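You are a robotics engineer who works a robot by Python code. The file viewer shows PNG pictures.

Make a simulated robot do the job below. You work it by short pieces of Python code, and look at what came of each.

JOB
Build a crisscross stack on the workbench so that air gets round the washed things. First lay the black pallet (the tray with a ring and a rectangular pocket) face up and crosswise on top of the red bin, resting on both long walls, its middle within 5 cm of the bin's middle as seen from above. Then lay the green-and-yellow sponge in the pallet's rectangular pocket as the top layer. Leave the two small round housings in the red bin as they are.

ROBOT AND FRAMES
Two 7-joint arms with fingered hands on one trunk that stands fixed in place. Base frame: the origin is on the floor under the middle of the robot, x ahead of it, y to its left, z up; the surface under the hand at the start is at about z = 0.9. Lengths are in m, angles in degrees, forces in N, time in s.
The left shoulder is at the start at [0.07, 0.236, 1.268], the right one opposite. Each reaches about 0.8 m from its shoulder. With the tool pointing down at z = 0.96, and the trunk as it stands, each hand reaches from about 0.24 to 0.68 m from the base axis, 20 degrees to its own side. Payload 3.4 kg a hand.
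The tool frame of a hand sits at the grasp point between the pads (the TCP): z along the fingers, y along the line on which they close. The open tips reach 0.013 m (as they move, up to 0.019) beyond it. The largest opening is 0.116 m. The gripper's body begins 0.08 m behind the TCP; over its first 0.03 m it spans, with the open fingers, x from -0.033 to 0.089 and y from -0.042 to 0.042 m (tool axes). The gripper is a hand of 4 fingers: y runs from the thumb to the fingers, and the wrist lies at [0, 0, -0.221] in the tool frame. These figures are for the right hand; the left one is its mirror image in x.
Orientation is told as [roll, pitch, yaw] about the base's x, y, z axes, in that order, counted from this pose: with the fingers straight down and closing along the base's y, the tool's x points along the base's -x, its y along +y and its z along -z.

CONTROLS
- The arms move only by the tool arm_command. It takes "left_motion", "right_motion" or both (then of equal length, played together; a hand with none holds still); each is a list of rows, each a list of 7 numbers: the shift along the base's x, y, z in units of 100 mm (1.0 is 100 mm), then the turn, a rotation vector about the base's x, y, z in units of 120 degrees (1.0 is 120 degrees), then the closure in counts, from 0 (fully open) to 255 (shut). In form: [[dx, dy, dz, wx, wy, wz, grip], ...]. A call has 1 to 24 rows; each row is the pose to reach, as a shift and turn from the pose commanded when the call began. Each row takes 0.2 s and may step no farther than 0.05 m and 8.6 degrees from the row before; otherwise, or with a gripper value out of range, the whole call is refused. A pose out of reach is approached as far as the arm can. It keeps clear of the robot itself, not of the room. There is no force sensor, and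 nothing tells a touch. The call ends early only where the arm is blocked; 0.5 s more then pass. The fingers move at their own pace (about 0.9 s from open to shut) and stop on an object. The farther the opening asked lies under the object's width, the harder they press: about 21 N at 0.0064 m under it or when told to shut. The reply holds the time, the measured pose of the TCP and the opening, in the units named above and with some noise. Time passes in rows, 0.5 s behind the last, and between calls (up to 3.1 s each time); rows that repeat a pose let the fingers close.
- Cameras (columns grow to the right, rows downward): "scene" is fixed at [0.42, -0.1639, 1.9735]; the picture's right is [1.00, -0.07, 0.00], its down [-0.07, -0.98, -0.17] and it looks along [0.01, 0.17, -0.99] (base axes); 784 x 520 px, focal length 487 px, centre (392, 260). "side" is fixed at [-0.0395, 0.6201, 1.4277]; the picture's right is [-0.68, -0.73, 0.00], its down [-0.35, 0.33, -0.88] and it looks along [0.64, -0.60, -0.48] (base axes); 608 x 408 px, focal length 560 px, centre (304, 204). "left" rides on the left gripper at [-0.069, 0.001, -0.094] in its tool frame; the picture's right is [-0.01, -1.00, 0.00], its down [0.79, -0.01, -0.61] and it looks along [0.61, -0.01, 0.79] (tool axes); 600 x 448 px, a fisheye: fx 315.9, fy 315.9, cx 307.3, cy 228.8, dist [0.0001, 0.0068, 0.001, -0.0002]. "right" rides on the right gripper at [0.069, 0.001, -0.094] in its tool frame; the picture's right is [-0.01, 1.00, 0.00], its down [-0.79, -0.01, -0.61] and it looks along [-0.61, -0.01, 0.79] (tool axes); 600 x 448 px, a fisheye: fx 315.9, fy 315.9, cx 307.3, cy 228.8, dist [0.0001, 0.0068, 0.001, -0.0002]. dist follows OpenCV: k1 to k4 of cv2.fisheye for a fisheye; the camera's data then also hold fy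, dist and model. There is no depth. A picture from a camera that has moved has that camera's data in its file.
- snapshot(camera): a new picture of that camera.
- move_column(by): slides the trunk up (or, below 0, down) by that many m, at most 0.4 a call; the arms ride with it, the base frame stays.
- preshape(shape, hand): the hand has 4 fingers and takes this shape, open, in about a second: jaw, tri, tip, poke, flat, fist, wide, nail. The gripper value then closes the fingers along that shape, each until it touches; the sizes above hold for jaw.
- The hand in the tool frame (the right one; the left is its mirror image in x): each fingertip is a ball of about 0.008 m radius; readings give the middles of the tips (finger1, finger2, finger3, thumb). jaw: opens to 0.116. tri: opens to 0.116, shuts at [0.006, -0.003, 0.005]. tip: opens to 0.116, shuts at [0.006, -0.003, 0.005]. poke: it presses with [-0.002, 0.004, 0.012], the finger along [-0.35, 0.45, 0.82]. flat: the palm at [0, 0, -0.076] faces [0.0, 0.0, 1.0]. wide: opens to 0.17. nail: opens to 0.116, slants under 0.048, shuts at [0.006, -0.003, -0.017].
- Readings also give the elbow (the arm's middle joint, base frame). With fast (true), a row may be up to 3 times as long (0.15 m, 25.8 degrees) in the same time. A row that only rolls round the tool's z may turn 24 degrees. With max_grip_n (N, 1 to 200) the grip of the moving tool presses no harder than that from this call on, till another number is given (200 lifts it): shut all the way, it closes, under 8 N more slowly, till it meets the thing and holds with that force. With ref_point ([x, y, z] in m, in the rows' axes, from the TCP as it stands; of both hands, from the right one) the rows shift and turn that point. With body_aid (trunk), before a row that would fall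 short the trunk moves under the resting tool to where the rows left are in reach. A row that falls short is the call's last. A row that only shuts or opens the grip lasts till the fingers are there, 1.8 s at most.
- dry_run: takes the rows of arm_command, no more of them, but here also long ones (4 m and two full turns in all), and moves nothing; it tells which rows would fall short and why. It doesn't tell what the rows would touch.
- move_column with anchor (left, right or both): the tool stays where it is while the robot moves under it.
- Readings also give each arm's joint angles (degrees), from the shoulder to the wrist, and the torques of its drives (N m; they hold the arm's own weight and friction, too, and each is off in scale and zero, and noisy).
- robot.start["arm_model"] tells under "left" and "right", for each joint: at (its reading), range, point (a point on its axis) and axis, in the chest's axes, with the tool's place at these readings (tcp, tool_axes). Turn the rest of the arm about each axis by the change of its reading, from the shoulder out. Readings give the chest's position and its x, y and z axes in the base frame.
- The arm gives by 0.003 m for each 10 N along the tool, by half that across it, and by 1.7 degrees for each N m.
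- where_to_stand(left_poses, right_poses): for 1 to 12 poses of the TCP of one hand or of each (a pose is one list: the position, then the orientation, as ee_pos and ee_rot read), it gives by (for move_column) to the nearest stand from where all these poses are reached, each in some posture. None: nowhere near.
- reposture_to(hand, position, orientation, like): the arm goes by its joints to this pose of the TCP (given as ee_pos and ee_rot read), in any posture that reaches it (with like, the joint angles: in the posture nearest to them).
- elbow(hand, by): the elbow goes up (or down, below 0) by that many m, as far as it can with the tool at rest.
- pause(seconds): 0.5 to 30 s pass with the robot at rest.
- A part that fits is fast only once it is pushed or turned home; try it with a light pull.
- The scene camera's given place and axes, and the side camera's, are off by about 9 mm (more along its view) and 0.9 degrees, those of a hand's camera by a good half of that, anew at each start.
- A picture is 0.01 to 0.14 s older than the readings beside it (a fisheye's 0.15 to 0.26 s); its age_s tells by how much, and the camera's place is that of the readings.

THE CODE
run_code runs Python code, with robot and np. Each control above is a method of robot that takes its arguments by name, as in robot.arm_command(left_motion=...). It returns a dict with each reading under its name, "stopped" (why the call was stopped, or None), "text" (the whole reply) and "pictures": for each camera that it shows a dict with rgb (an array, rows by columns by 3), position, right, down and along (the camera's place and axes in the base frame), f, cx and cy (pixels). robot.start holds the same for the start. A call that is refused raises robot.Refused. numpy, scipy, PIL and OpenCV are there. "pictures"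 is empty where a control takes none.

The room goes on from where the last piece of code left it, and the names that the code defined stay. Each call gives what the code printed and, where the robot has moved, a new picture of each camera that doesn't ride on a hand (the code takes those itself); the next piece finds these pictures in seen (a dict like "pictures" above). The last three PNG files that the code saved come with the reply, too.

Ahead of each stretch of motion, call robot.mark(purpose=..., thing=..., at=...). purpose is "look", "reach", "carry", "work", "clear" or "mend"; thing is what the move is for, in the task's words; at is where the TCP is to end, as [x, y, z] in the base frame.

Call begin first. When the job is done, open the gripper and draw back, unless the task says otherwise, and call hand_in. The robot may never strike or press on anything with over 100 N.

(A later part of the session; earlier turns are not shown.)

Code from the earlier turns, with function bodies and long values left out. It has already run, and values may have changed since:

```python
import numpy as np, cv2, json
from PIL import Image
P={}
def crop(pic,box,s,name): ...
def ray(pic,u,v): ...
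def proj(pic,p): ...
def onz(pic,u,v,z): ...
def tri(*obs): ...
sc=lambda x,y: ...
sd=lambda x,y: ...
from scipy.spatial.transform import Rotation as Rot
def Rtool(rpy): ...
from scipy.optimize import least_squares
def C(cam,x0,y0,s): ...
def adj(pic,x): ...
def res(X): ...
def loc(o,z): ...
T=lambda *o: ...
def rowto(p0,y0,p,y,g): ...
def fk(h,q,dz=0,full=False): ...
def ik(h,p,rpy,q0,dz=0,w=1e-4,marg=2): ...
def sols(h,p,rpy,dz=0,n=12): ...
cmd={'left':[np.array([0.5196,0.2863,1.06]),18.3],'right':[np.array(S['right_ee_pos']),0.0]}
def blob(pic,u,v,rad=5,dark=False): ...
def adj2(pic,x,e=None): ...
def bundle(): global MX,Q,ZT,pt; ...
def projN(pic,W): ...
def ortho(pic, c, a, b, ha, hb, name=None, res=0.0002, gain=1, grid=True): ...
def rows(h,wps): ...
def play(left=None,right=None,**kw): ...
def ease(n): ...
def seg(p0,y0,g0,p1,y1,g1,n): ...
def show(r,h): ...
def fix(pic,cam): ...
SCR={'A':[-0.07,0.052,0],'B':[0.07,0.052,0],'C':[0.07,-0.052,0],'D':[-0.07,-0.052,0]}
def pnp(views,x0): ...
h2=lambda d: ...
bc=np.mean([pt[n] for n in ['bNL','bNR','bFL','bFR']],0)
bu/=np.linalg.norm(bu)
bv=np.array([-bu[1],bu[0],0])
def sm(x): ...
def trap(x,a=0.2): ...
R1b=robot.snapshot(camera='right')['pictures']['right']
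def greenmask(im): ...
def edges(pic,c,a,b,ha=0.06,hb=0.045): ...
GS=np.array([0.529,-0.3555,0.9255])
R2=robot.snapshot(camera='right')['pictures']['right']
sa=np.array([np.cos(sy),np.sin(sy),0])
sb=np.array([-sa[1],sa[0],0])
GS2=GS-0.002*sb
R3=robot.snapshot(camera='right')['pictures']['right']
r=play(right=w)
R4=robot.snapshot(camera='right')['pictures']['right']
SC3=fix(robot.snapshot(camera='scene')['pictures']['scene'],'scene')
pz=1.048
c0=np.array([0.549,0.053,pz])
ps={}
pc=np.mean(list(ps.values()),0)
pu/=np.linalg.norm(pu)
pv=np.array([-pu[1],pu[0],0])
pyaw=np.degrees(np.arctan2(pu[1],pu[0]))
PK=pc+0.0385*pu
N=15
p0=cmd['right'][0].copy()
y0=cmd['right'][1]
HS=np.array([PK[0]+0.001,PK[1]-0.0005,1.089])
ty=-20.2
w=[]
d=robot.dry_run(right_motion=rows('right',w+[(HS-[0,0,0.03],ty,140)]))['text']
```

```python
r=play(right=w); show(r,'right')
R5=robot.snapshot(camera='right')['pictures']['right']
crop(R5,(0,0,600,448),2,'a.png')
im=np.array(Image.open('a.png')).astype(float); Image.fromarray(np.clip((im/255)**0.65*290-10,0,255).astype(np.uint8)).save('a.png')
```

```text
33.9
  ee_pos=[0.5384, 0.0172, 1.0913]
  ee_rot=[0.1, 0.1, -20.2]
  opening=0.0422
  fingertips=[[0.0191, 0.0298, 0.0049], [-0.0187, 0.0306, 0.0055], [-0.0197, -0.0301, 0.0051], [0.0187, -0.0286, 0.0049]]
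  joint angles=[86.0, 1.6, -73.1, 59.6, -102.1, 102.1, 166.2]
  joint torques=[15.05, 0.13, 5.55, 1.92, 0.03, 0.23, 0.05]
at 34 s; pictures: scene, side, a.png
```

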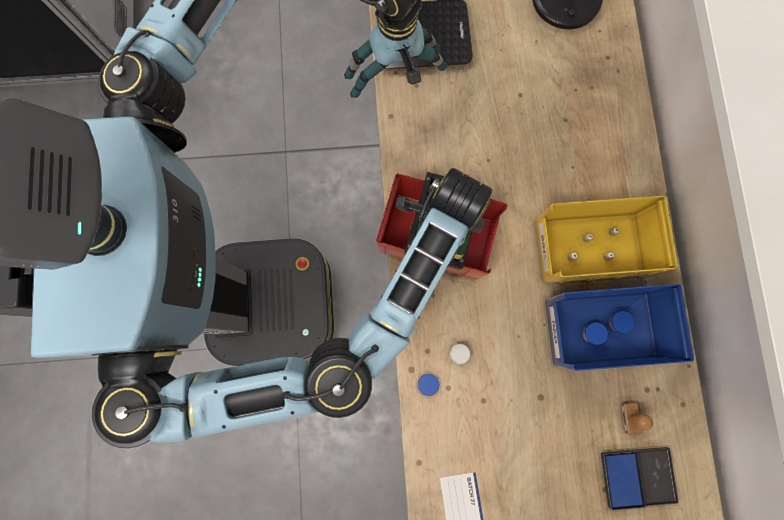

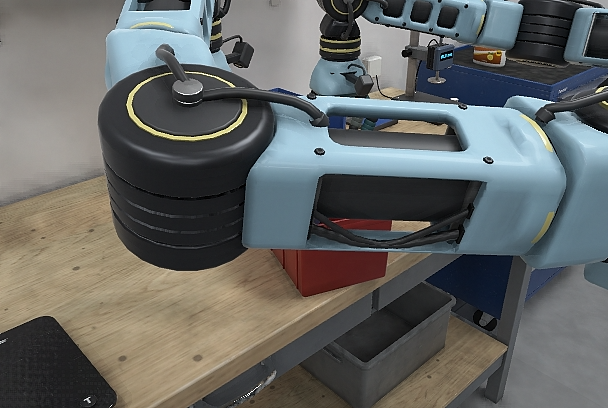

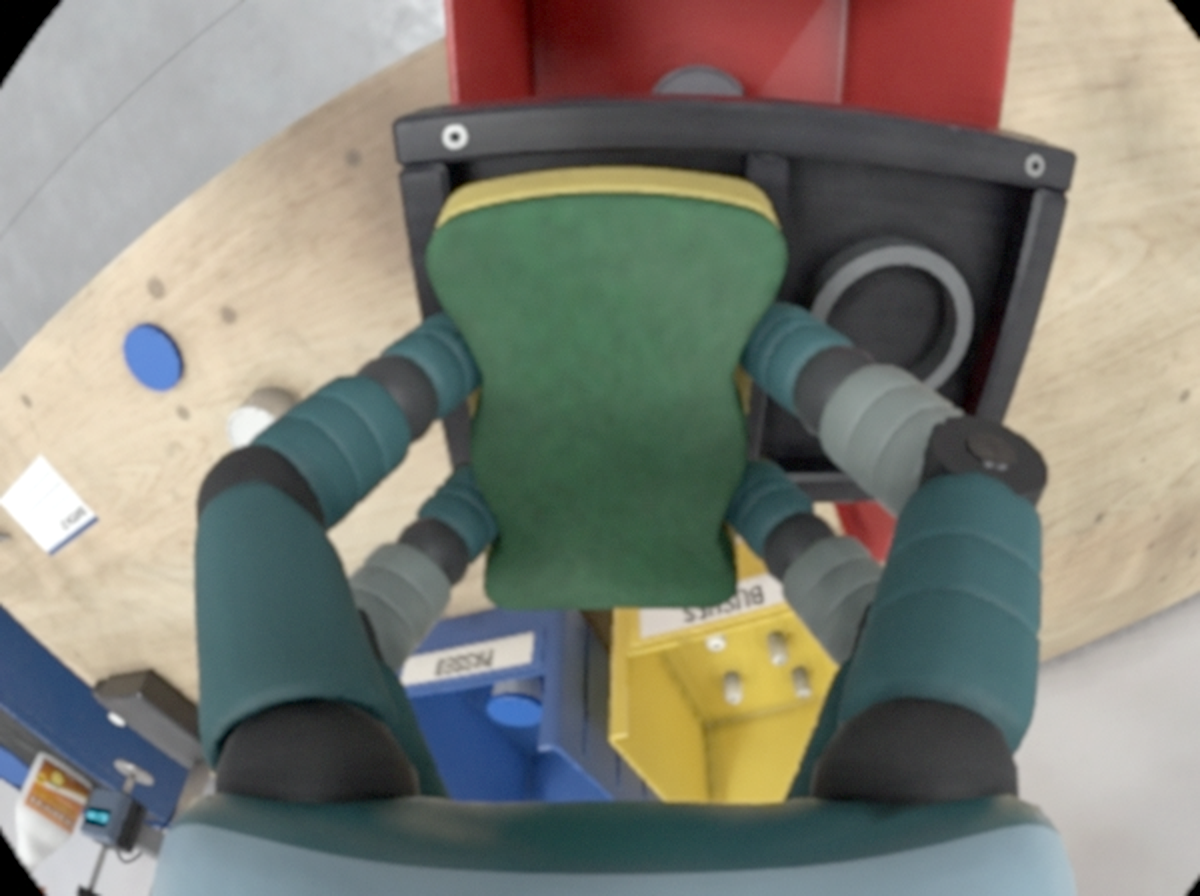

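```python
R5=robot.snapshot(camera='right')['pictures']['right']; R5q=fix(R5,'right')
cC=blob(R5,455/2,136/2,6); cD=blob(R5,1035/2,164/2,5); print(np.array(cC)*2,np.array(cD)*2)
def f(x):
    R=Rot.from_euler('z',x[3],degrees=True).as_matrix()
    return np.concatenate([proj(R5q,x[:3]+R@np.array(SCR[n]))-uv for n,uv in (('C',cC),('D',cD))])
x=least_squares(f,[*pc,pyaw],x_scale=[.001]*3+[1]).x; print('pallet',x)
pu5=np.array([np.cos(np.radians(x[3])),np.sin(np.radians(x[3])),0]); pv5=np.array([-pu5[1],pu5[0],0]); PK5=x[:3]+0.0385*pu5
tcp=np.array(R5['position'])-Rtool(r['right_ee_rot'])@np.array([0.069,0.001,-0.094]); print('tcp',tcp,'pocket',PK5,'tcp-pocket along/across',(tcp-PK5)@pv5,(tcp-PK5)@-pu5)
ims=[]
for z in (x[2],tcp[2]-0.026,tcp[2]+0.002):
    im=ortho(R5q,np.array([*PK5[:2],z]),pv5,-pu5,0.065,0.05,res=0.0002,gain=1.6)
    cv2.rectangle(im,(325-230,250-170),(325+230,250+170),(255,0,255),1); ims.append(im)
ims.append(ortho(fix(R2,'right'),np.array([0.5288,-0.3539,0.9015]),sa,sb,0.065,0.05,res=0.0002,gain=1.6))
Image.fromarray(np.vstack([np.hstack(ims[:2]),np.hstack(ims[2:])])).save('a.png')
```

```text
[454.7409 135.026 ] [1034.0659  164.5006]
pallet [   0.5493    0.0529    1.0469 -109.8948]
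tcp [0.5367 0.0175 1.0911] pocket [0.5362 0.0167 1.0469] tcp-pocket along/across 0.0002085503970753691 0.001012348430038583
at 34 s; pictures: a.png
```

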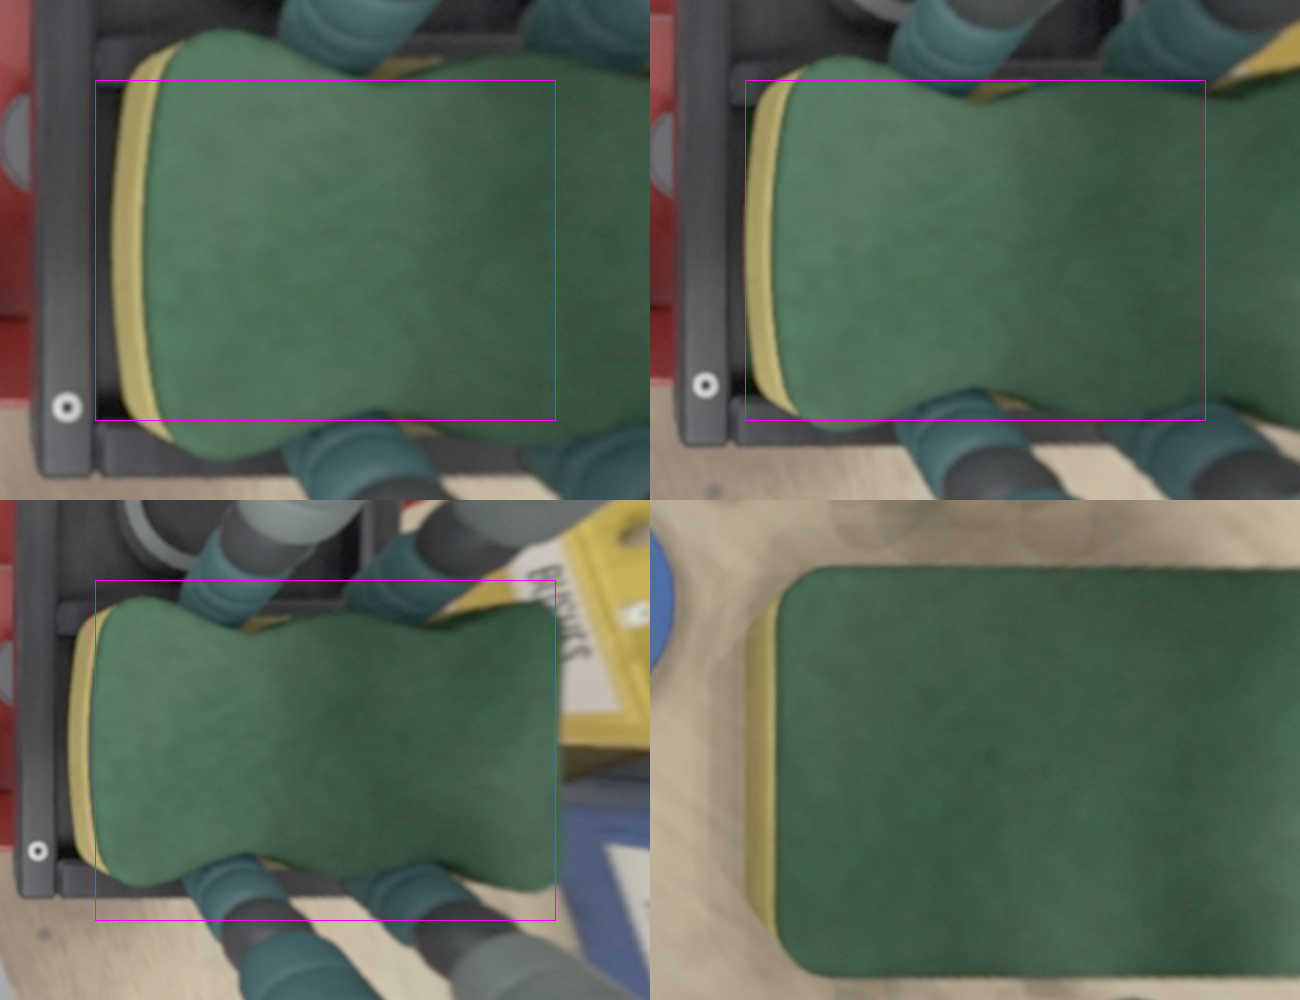

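```python
PS=np.array([*(cmd['right'][0]-0.0008*pv5+0.0007*pu5)[:2],1.0605])
w=seg(cmd['right'][0],cmd['right'][1],140,PS,-20.0,140,6)
r=play(right=w); show(r,'right')
R6=robot.snapshot(camera='right')['pictures']['right']
def bright(pic,name,box=(0,0,600,448),s=2):
    crop(pic,box,s,name); im=np.array(Image.open(name)).astype(float); Image.fromarray(np.clip((im/255)**0.65*290-10,0,255).astype(np.uint8)).save(name)
bright(R6,'a.png')
```

```text
35.4
  ee_pos=[0.5355, 0.017, 1.0625]
  ee_rot=[0.1, 0.0, -20.2]
  opening=0.0428
  fingertips=[[0.0194, 0.0307, 0.0047], [-0.0187, 0.0306, 0.0055], [-0.0197, -0.0301, 0.0051], [0.0175, -0.03, 0.0054]]
  joint angles=[83.2, 2.5, -74.7, 61.1, -103.4, 99.4, 166.7]
  joint torques=[12.7, -0.86, 4.13, 1.22, 0.0, 0.09, -0.01]
at 35 s; pictures: scene, side, a.png
```

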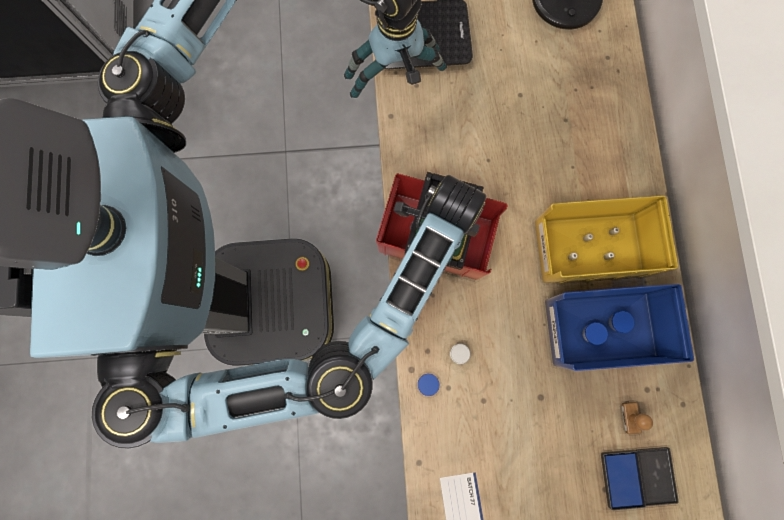

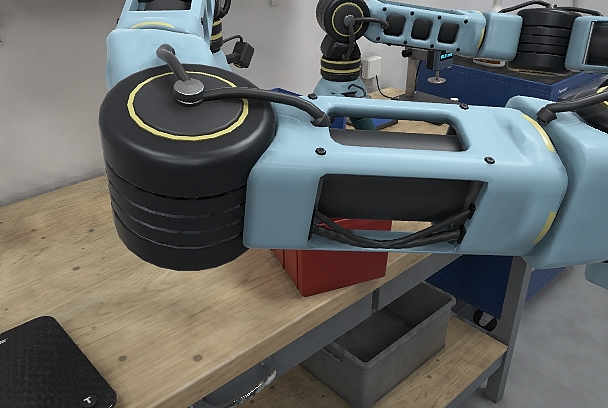

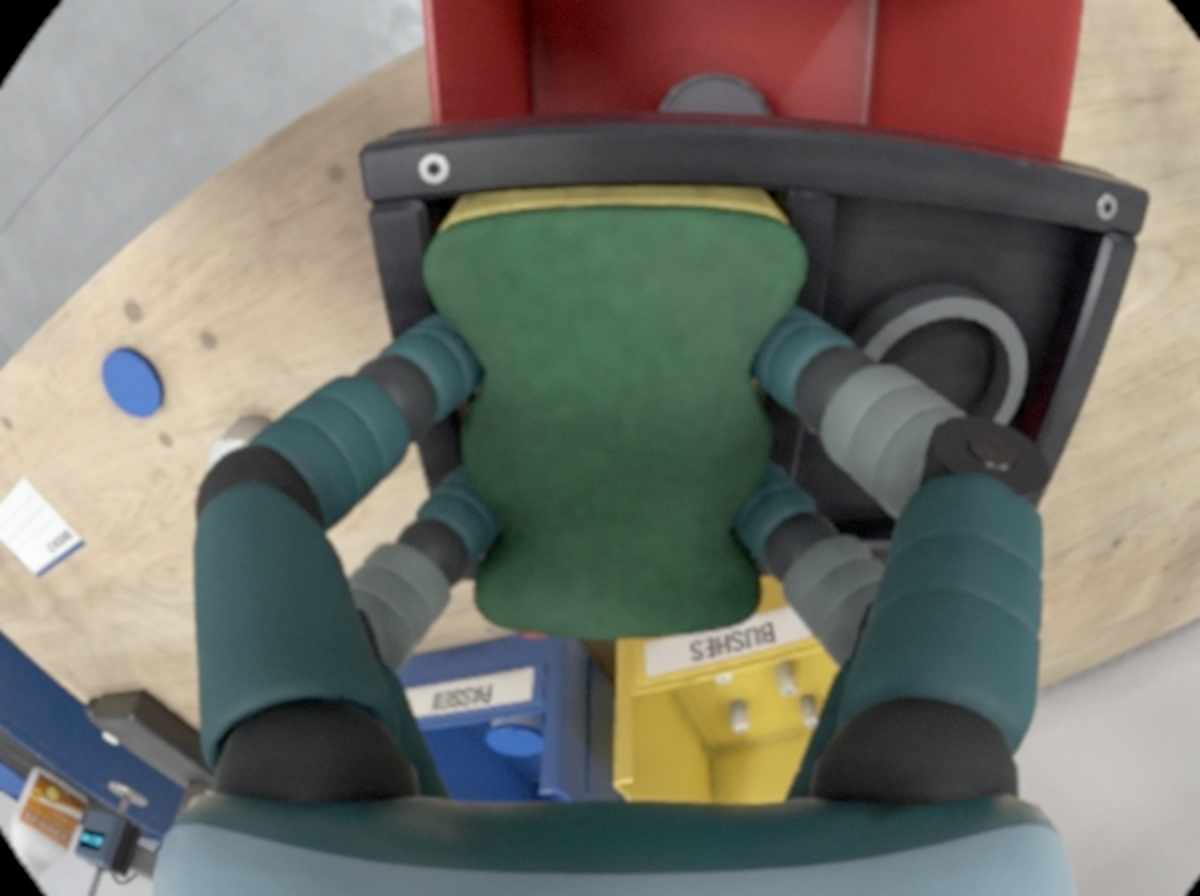

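```python
robot.mark(purpose='clear',thing='green-and-yellow sponge',at=[0.50,-0.20,1.17])
w=[(PS,-20.0,115),(PS+[0,0,0.001],-20.0,90),(PS+[0,0,0.003],-20.0,60),(PS+[0,0,0.008],-20.0,50)]
r=play(right=w); show(r,'right')
R7p=robot.snapshot(camera='right')['pictures']['right']
bright(R7p,'a.png')
bright(robot.snapshot(camera='scene')['pictures']['scene'],'b.png',(400,190,510,290),9)
```

```text
37.5
  ee_pos=[0.5352, 0.0168, 1.0687]
  ee_rot=[0.1, 0.1, -19.9]
  opening=0.0931
  fingertips=[[0.0184, 0.0543, 0.0058], [-0.0187, 0.0537, 0.0047], [-0.0188, -0.0536, 0.0048], [0.0184, -0.0549, 0.0055]]
  joint angles=[83.8, 2.4, -74.3, 61.1, -103.1, 100.1, 166.7]
  joint torques=[15.91, -0.84, 5.56, 1.54, 0.03, 0.23, -0.02]
at 38 s; pictures: scene, side, a.png, b.png
```

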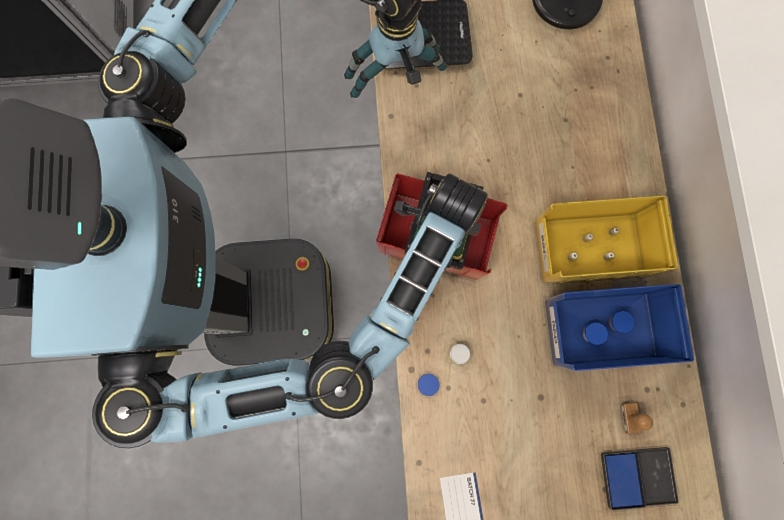

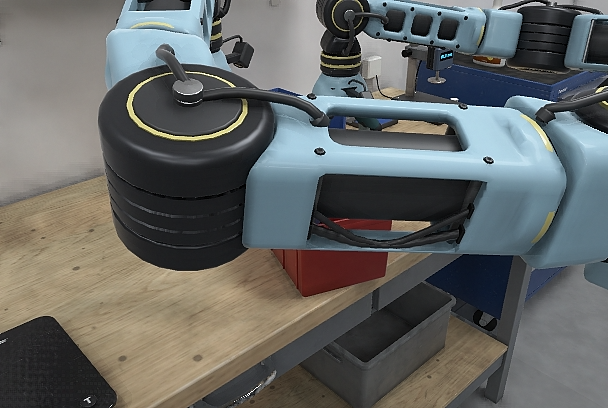

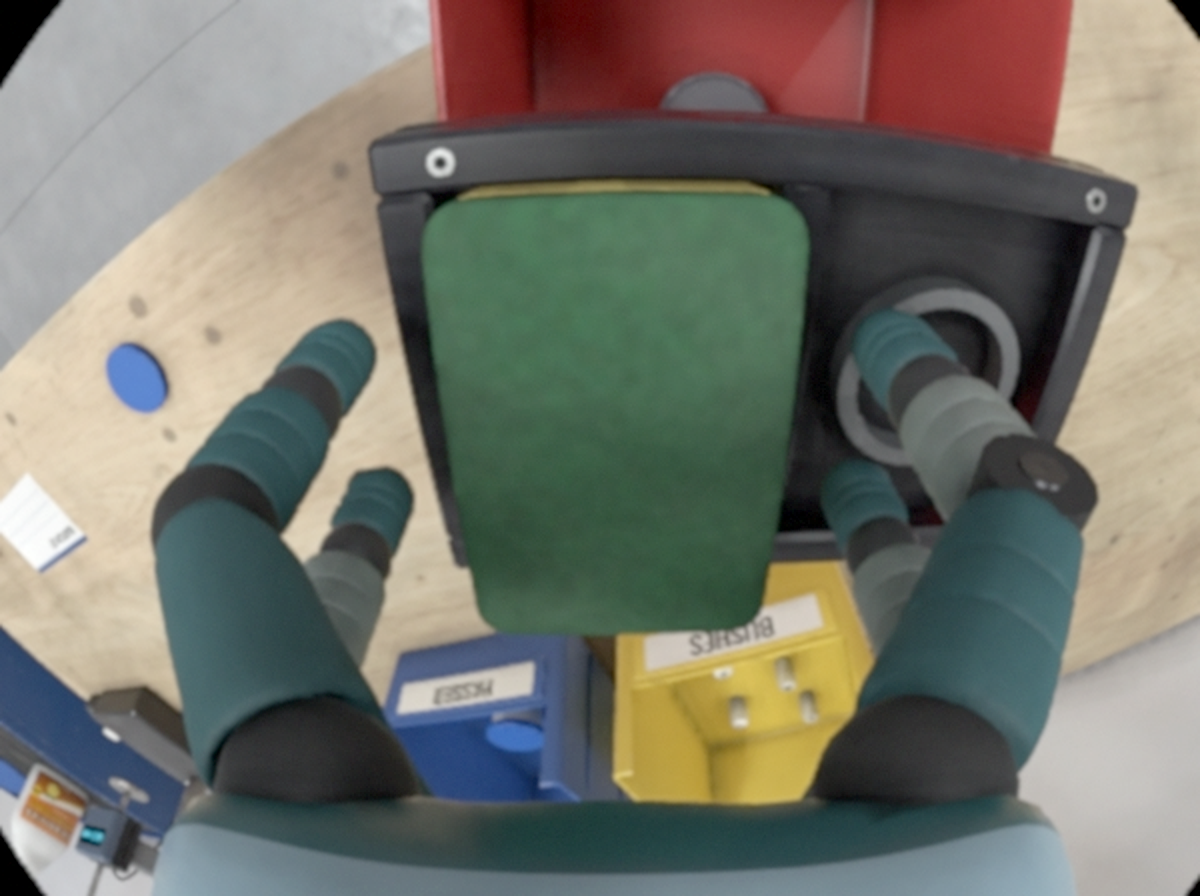

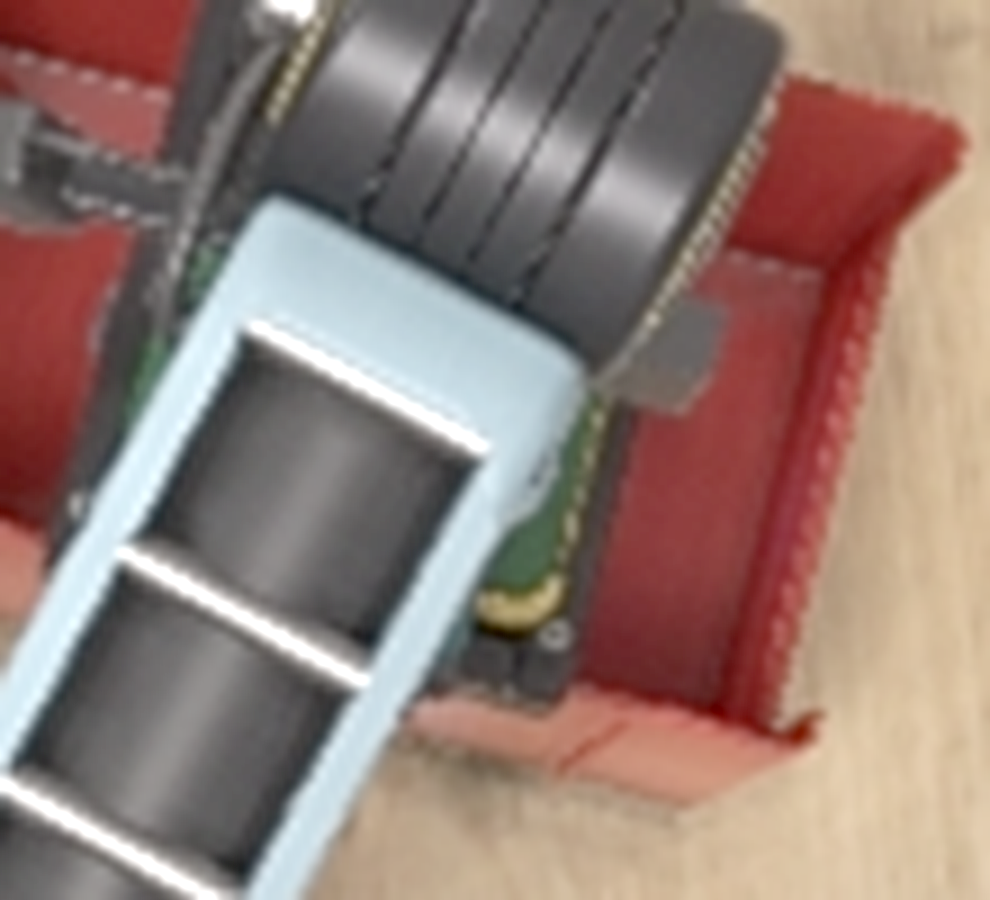

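```python
def outline(pic):
    im=cv2.GaussianBlur(pic['rgb'].astype(np.float32),(0,0),0.6)
    Rr,Gg,Bb=im[...,0],im[...,1],im[...,2]
    m=((Gg>1.25*Rr)&(Gg>1.18*Bb)).astype(np.uint8)
    m=cv2.morphologyEx(m,cv2.MORPH_OPEN,np.ones((5,5),np.uint8))
    cs,_=cv2.findContours(m,cv2.RETR_EXTERNAL,cv2.CHAIN_APPROX_NONE)
    return max(cs,key=cv2.contourArea)[:,0,:]+0.5
def fitsp(pic,x0,dims=None,zfix=None):
    o=outline(pic)[::3]; rs=[ray(pic,*a) for a in o]; O=rs[0][0]; Dd=np.array([a[1] for a in rs])
    def f(x):
        if dims is None: c=np.array([x[0],x[1],zfix]); e=[0,0,x[2]]; dm=x[3:6]
        else: c=x[:3]; e=x[3:]; dm=dims
        R=Rot.from_euler('xyz',e,degrees=True).as_matrix()
        t=((c-O)@R[:,2])/(Dd@R[:,2]); q=((O+Dd*t[:,None]-c)@R)[:,:2]
        q=np.abs(q)-(np.array(dm[:2])/2-dm[2])
        return (np.linalg.norm(np.maximum(q,0),axis=1)+np.minimum(q.max(1),0)-dm[2])*1000
    s=least_squares(f,x0,x_scale='jac',loss='soft_l1',f_scale=0.3); return s.x,np.sqrt(np.mean(s.fun**2))
x2,e=fitsp(fix(R2,'right'),[0.527,-0.356,-52.6,0.094,0.063,0.008],zfix=0.9295); print(x2,e)
def palletfrom(pic,q,a,b):
    cC=blob(pic,a[0]/2,a[1]/2,7); cD=blob(pic,b[0]/2,b[1]/2,5)
    def f(x):
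        R=Rot.from_euler('z',x[3],degrees=True).as_matrix()
        return np.concatenate([proj(q,x[:3]+R@np.array(SCR[n]))-uv for n,uv in (('C',cC),('D',cD))])
    return least_squares(f,[*pc,pyaw],x_scale=[.001]*3+[1]).x
R7q=fix(R7p,'right')
xp=palletfrom(R7p,R7q,(440,162),(1096,200)); print('pallet',xp)
xs,e=fitsp(R7q,[0.536,0.017,1.07,0,0,-20],dims=x2[3:]); print('sponge',xs,e)
Rs=Rot.from_euler('xyz',xs[3:],degrees=True).as_matrix()
for k in (-1,1):
    p=xs[:3]+k*0.047*Rs[:,0]; print('end',k,'top over screws',p[2]-xp[2],'along',(p-xp[:3])@pv5,'u',(p-xp[:3])@pu5)
```

```text
[  0.5262  -0.3558 -52.8235   0.0927   0.0622   0.0079] 0.19907620407112311
pallet [   0.5508    0.0536    1.0492 -109.9446]
sponge [  0.5351   0.0192   1.0775  -0.0572  -4.5977 -20.0629] 0.3944576765272563
end -1 top over screws 0.0245316947047427 along -0.04991493506851659 u 0.03753134150812087
end 1 top over screws 0.03206656394269558 along 0.04378218434882116 u 0.037806220499853715
at 38 s; pictures: none, as the robot has not moved
```

```python
b0=np.array([PS[0],PS[1],0.])
def at(al,z): return b0+al*pv5+[0,0,z]
robot.mark(purpose='work',thing='green-and-yellow sponge',at=[float(x) for x in at(0.0175,1.071)])
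w=[(at(0,1.084),-20,50),(at(0.004,1.102),-20,80),(at(0.012,1.11),-20,150),(at(0.019,1.11),-20,205),(at(0.021,1.104),-20,205),(at(0.021,1.096),-20,205),(at(0.021,1.088),-20,205),(at(0.020,1.081),-20,205),(at(0.0185,1.075),-20,205),(at(0.0175,1.071),-20,205)]
r=play(right=w); show(r,'right')
R8=robot.snapshot(camera='right')['pictures']['right']
bright(R8,'a.png')
bright(robot.snapshot(camera='scene')['pictures']['scene'],'b.png',(400,190,510,290),9)
```

```text
40.1
  ee_pos=[0.5519, 0.0117, 1.0747]
  ee_rot=[0.1, -0.1, -20.0]
  opening=0.0235
  fingertips=[[0.0194, 0.0185, 0.0036], [-0.0194, 0.0204, 0.0051], [-0.0188, -0.02, 0.0054], [0.0179, -0.0183, 0.0041]]
  joint angles=[85.5, 0.4, -74.5, 54.4, -102.9, 99.6, 162.4]
  joint torques=[10.59, -1.09, 2.99, 1.37, 0.38, 0.35, -0.02]
at 40 s; pictures: scene, side, a.png, b.png
```

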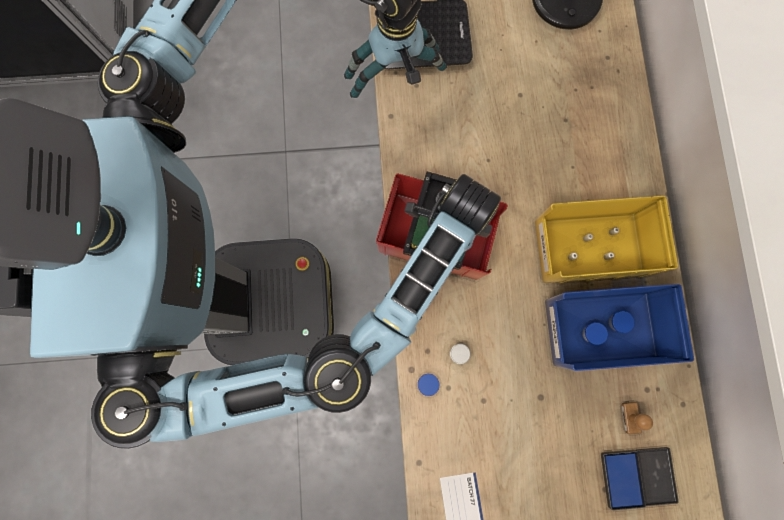

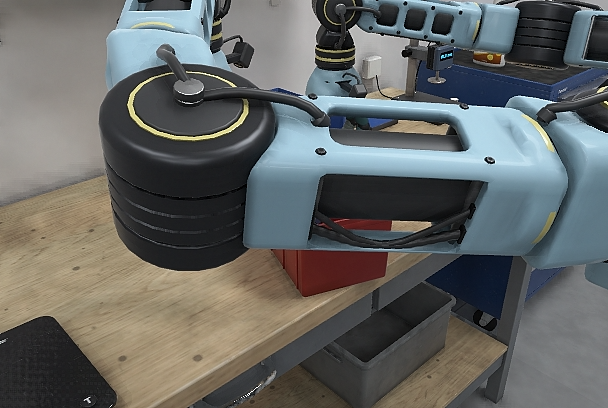

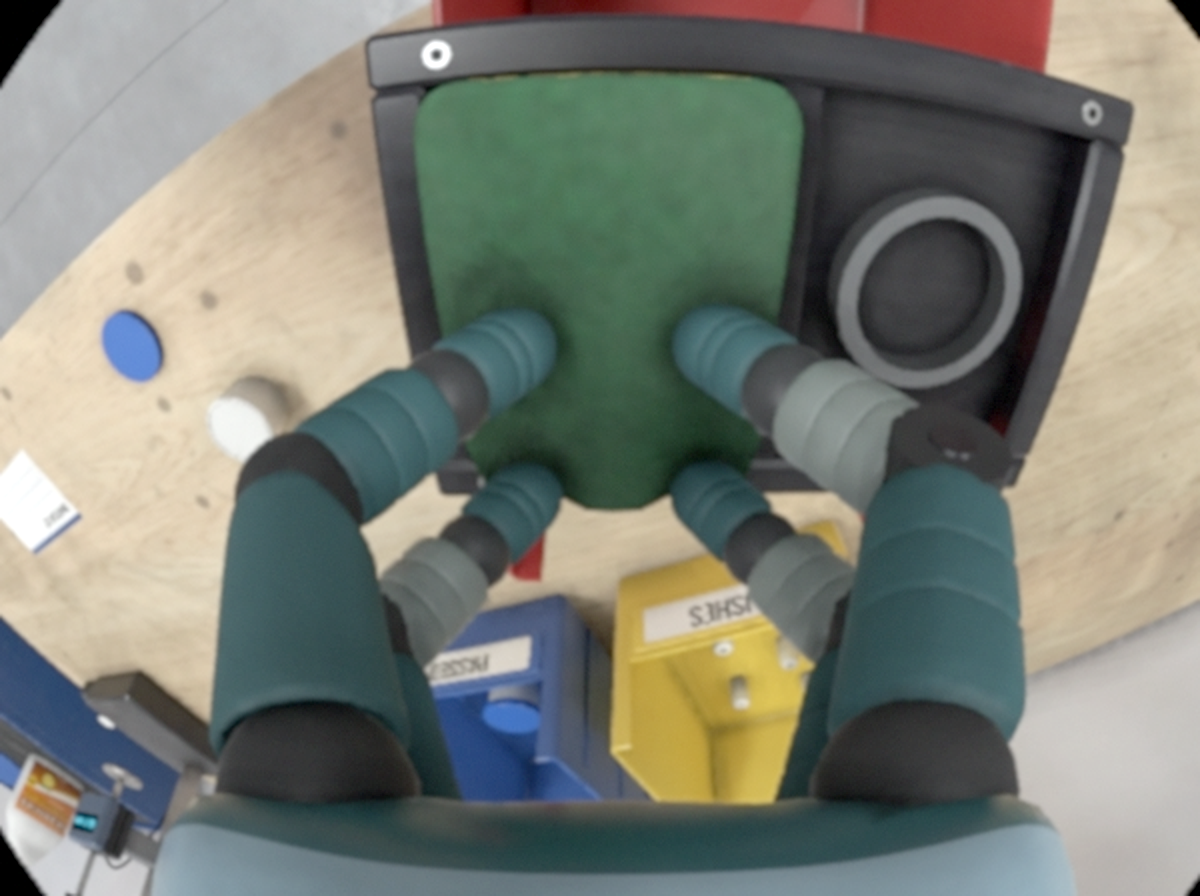

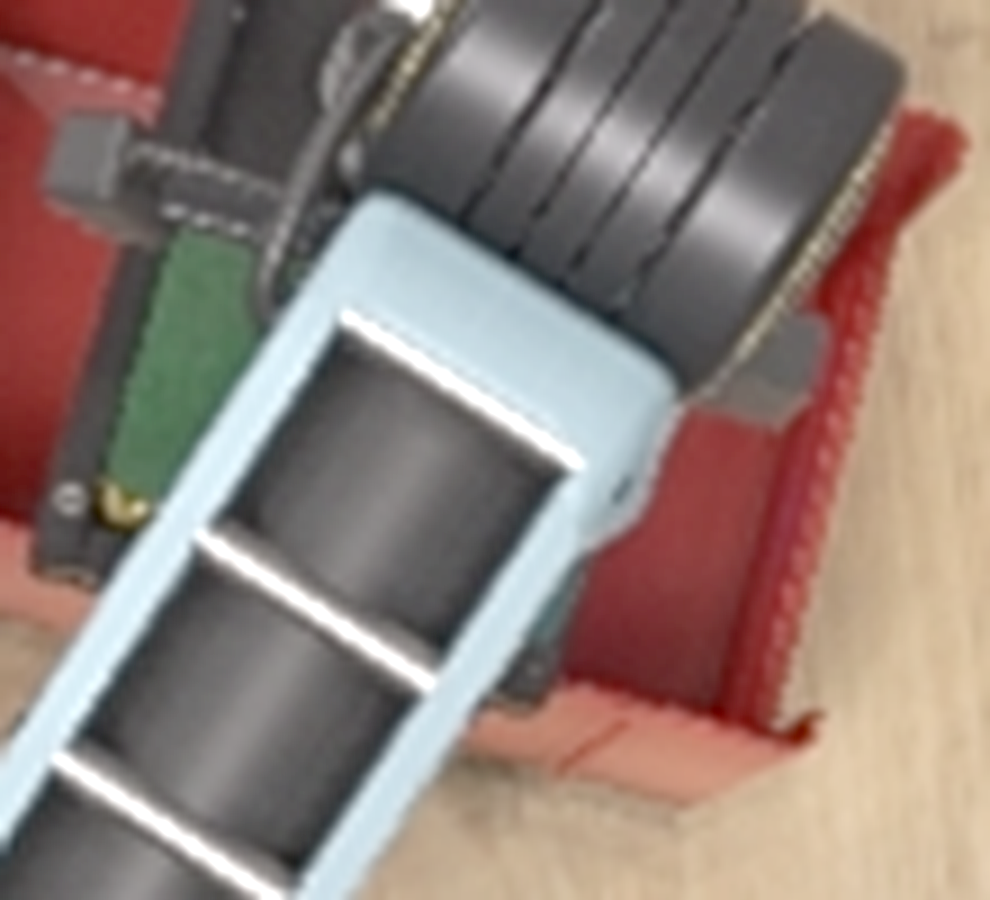

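```python
robot.mark(purpose='clear',thing='green-and-yellow sponge',at=[0.50,-0.20,1.17])
w=[(at(0.0175,1.077),-20,205),(at(0.0175,1.088),-20,205),(at(0.015,1.103),-20,190),(at(0.010,1.12),-20,130),(at(0.004,1.132),-20,70)]
r=play(right=w); show(r,'right')
R9=robot.snapshot(camera='right')['pictures']['right']
bright(R9,'a.png')
```

```text
41.6
  ee_pos=[0.5388, 0.0146, 1.1331]
  ee_rot=[0.1, 0.0, -20.0]
  opening=0.0827
  fingertips=[[0.0192, 0.0494, 0.0049], [-0.0186, 0.049, 0.0048], [-0.0192, -0.0484, 0.005], [0.0196, -0.0501, 0.0039]]
  joint angles=[90.7, 0.5, -71.6, 56.8, -99.8, 105.5, 165.0]
  joint torques=[15.77, -0.3, 5.23, 1.34, -0.01, 0.24, -0.04]
at 42 s; pictures: scene, side, a.png
```

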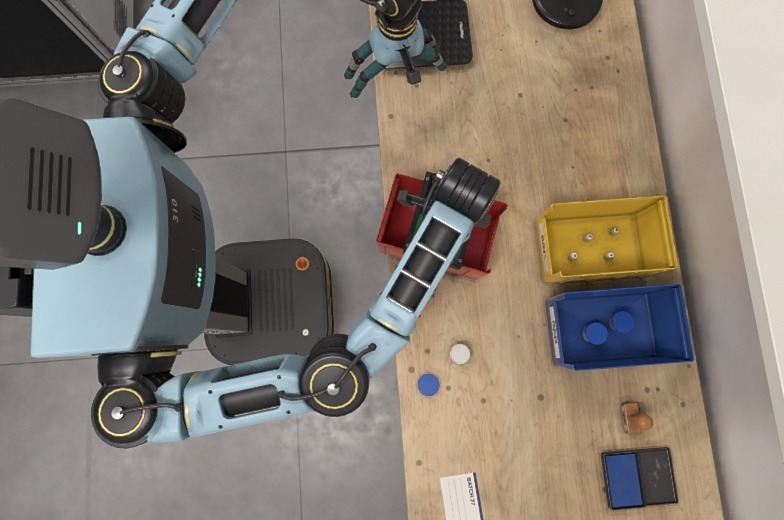

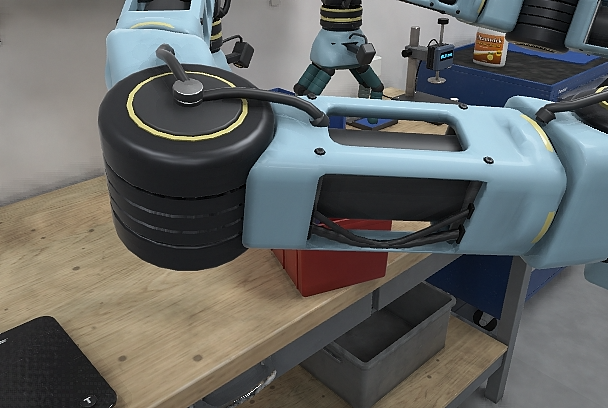

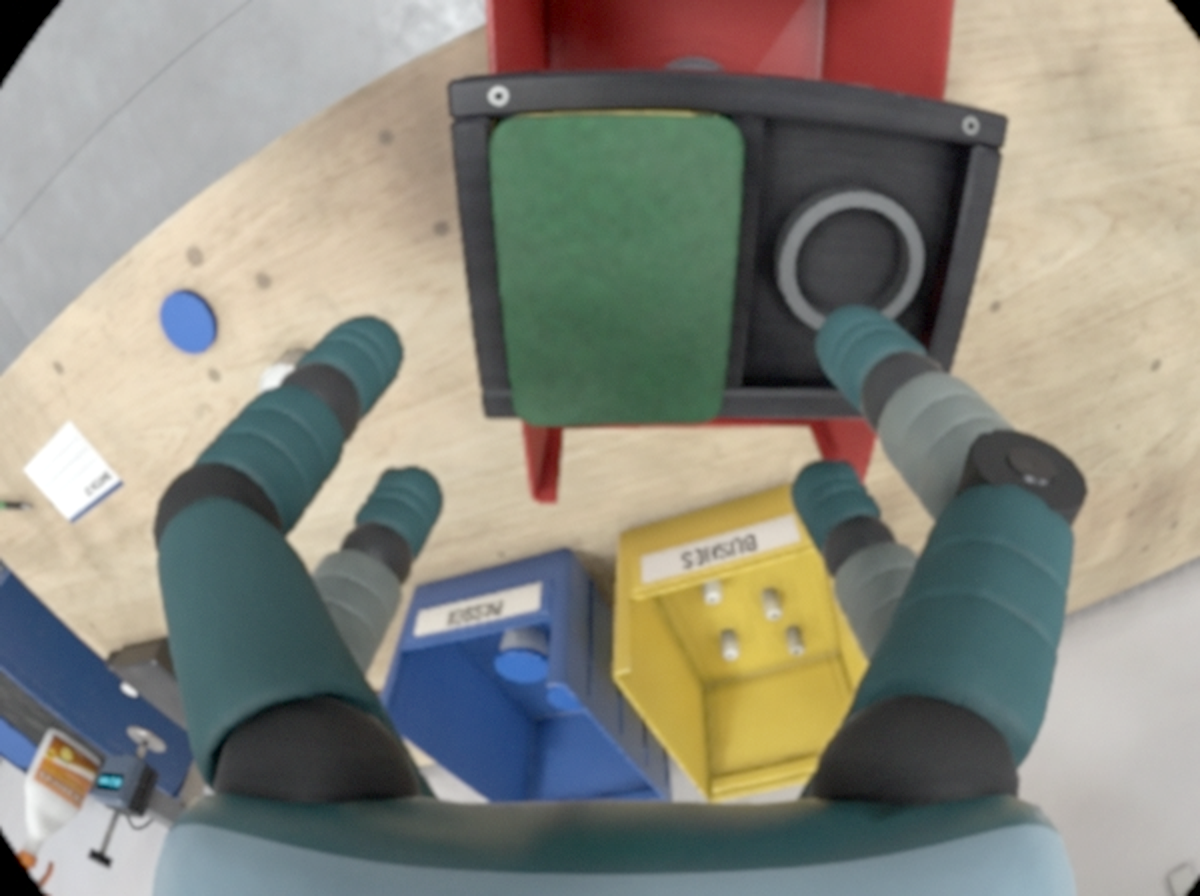

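```python
R9=robot.snapshot(camera='right')['pictures']['right']; R9q=fix(R9,'right')
xp=palletfrom(R9,R9q,(498,96),(970,125)); print('pallet',xp)
xs,e=fitsp(R9q,[0.536,0.017,1.07,0,0,-20],dims=x2[3:]); print('sponge',xs,e)
Rs=Rot.from_euler('xyz',xs[3:],degrees=True).as_matrix()
for k in (-1,1):
    p=xs[:3]+k*0.047*Rs[:,0]; print('end',k,'top over screws',p[2]-xp[2],'along',(p-xp[:3])@pv5,'u',(p-xp[:3])@pu5)
# height from where the far top edge appears, taking it to lie 46 mm from the pallet's centre line
for nm,pic,q,xx in (('before',R7p,R7q,palletfrom(R7p,R7q,(440,162),(1096,200))),('after',R9,R9q,xp)):
    o=outline(pic); mid=o[np.abs(o[:,0]-308)<15]; far=mid[mid[:,1]>mid[:,1].mean()].mean(0)
    O,d=ray(q,*far); t=((xx[:3]+0.046*pv5-O)@pv5)/(d@pv5); print(nm,'far top edge over screws',(O+t*d)[2]-xx[2])
```

```text
pallet [   0.5488    0.0552    1.048  -110.5408]
sponge [  0.5334   0.0209   1.0746  -0.9731   7.2664 -20.2739] 0.5356615178350533
end -1 top over screws 0.03257069725856443 along -0.049454465879695084 u 0.03714847338965117
end 1 top over screws 0.020681232982864284 along 0.04378855037864534 u 0.03776536745164373
before far top edge over screws 0.030016571503200584
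after far top edge over screws 0.015874194561915855
at 42 s; pictures: none, as the robot has not moved
```

```python
def widths(q,c,a,b,z,ks):
    im=ortho(q,np.array([c[0],c[1],z]),a,b,0.07,0.05,res=0.0002).astype(float)
    g=im[...,1]-0.5*(im[...,0]+im[...,2]); out=[]
    for k in ks:
        j=int((0.07+k)/0.0002); pr=g[:,j-8:j+8].mean(1); ins=np.median(pr[170:330]); e=[]
        for half in (pr[:250][::-1],pr[250:]):
            i0=np.argmax(half<0.5*ins); base=np.median(half[i0+8:i0+20]); ii=np.median(half[i0-30:i0-12]); t=(base+ii)/2
            i=i0-20+np.argmax(half[i0-20:]<t); e.append((i-1+(half[i-1]-t)/(half[i-1]-half[i])+.5)*0.2)
        out.append(sum(e))
    return np.array(out)
ks=[-0.035,-0.025,-0.012,0,0.012,0.025,0.035]
W=widths(fix(R2,'right'),[0.5262,-0.3558],sa,sb,0.9295,ks); print('ref',W, widths(fix(R1b,'right'),[0.529,-0.356],sa,sb,0.9295,ks))
for nm,q,xx in (('before',R7q,palletfrom(R7p,R7q,(440,162),(1096,200))),('after',R9q,xp)):
    z=xx[2]+0.02; w_=widths(q,xx[:3]+0.0378*pu5,pv5,-pu5,z,ks); Hh=q['position'][2]-z
    print(nm,w_,'top over screws',20+1000*Hh*(1-63.3/w_))
bright(R9,'a.png',(215,20,405,230),6)
ortho(R9q,xp[:3]+0.0378*pu5+[0,0,0.02],pv5,-pu5,0.065,0.05,'b.png',res=0.00012,gain=1.6);
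bright(robot.snapshot(camera='scene')['pictures']['scene'],'c.png',(400,190,510,290),9)
```

```text
ref [63.4562 63.3157 63.0934 63.2604 62.605  62.3935 62.7144] [63.6912 63.7659 63.7398 63.6312 63.3639 63.5971 62.9078]
before [64.6152 65.6397 66.4876 67.3889 68.5643 69.3179 69.3764] top over screws [22.004  23.5092 24.7202 25.9737 27.5591 28.5473 28.6231]
after [64.3746 64.8829 64.7736 64.8204 64.7653 64.7015 64.1139] top over screws [22.7024 23.9497 23.6831 23.7973 23.6628 23.5069 22.0552]
at 42 s; pictures: a.png, b.png, c.png
```

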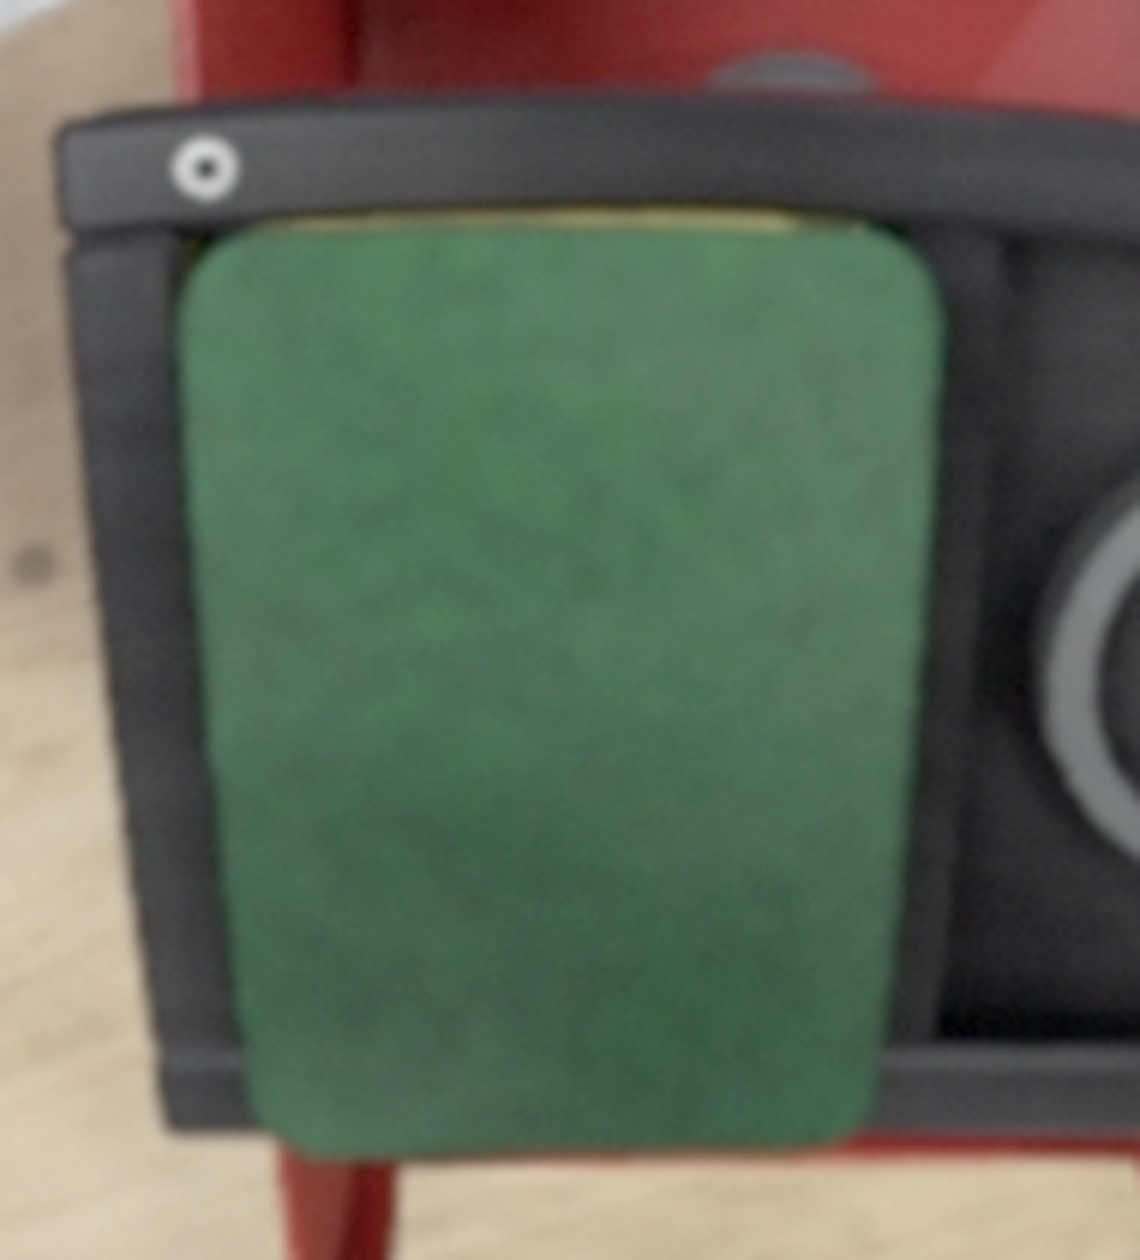

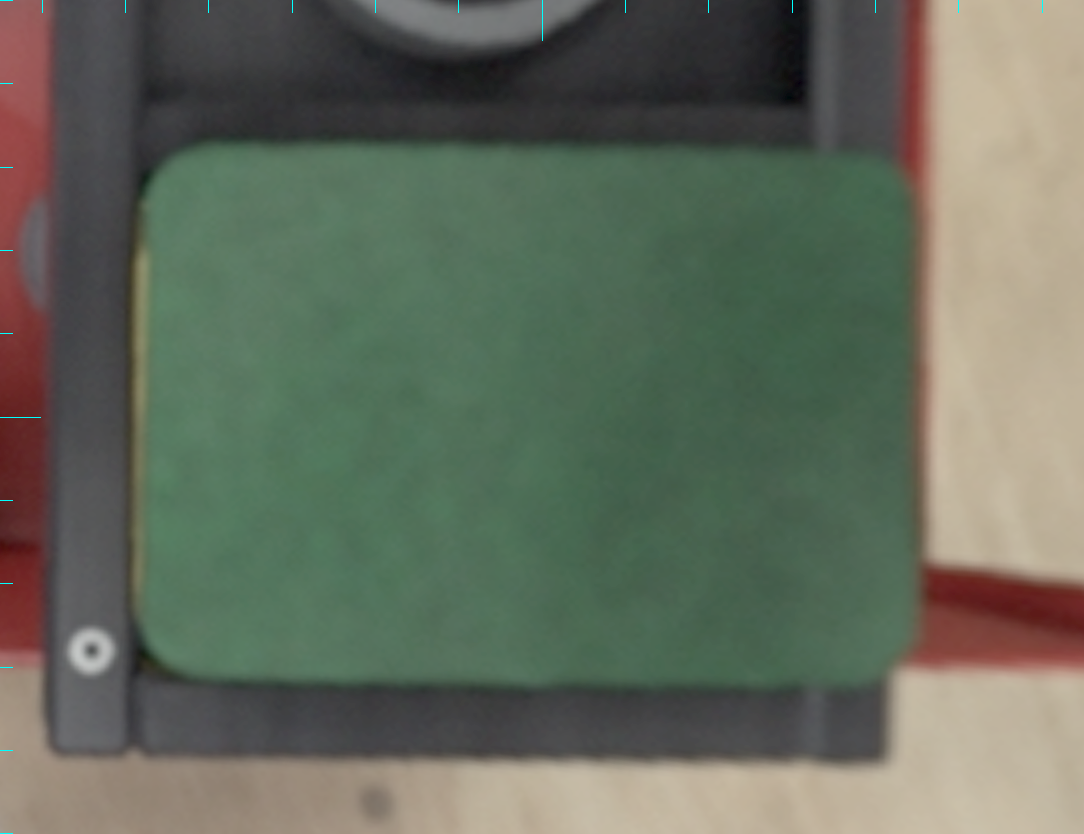

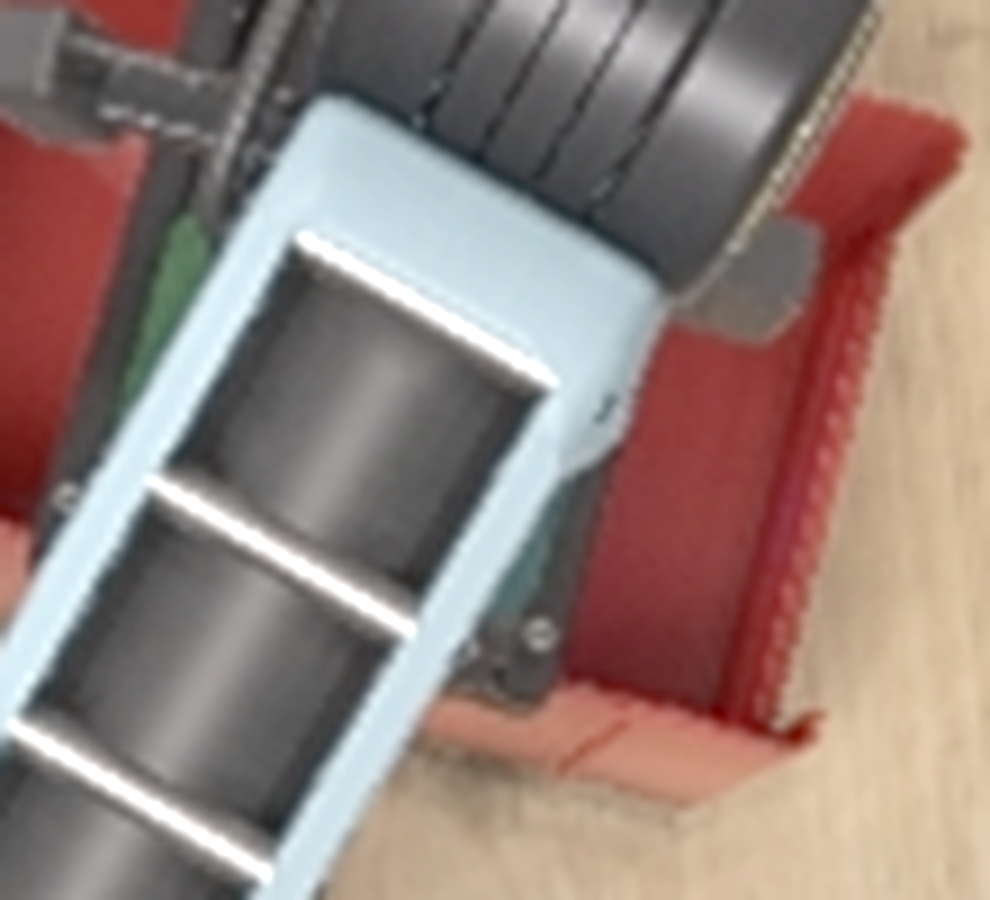

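```python
E=np.array([0.50,-0.22,1.17])
w=seg(cmd['right'][0],-20,70,E,-30,0,9)
print(robot.dry_run(right_motion=rows('right',w))['text'].splitlines()[0])
r=play(right=w); show(r,'right')
F=robot.snapshot(camera='scene')['pictures']['scene']; Fq=fix(F,'scene')
ortho(Fq,np.array([bc[0],bc[1],1.048]),bu,bv,0.14,0.11,'a.png',res=0.00025,gain=1.5)
RF=robot.snapshot(camera='right')['pictures']['right']; bright(RF,'b.png',(330,0,600,280),4)
d=cv2.absdiff(F['rgb'],P['scene']['rgb']); Image.fromarray(np.clip(d.astype(int)*3,0,255).astype(np.uint8)).save('c.png')
```

```text
every row is in reach
44.4
  ee_pos=[0.5003, -0.2205, 1.1713]
  ee_rot=[0.0, 0.2, -29.9]
  opening=0.1155
  fingertips=[[0.0188, 0.066, 0.0047], [-0.0195, 0.0662, 0.0049], [-0.0192, -0.0654, 0.0054], [0.0194, -0.065, 0.0035]]
  joint angles=[103.1, 46.2, -85.3, 91.0, -80.4, 103.8, 166.1]
  joint torques=[13.38, -1.16, 6.39, -0.17, -0.02, 0.17, 0.02]
at 44 s; pictures: scene, side, a.png, b.png, c.png
```

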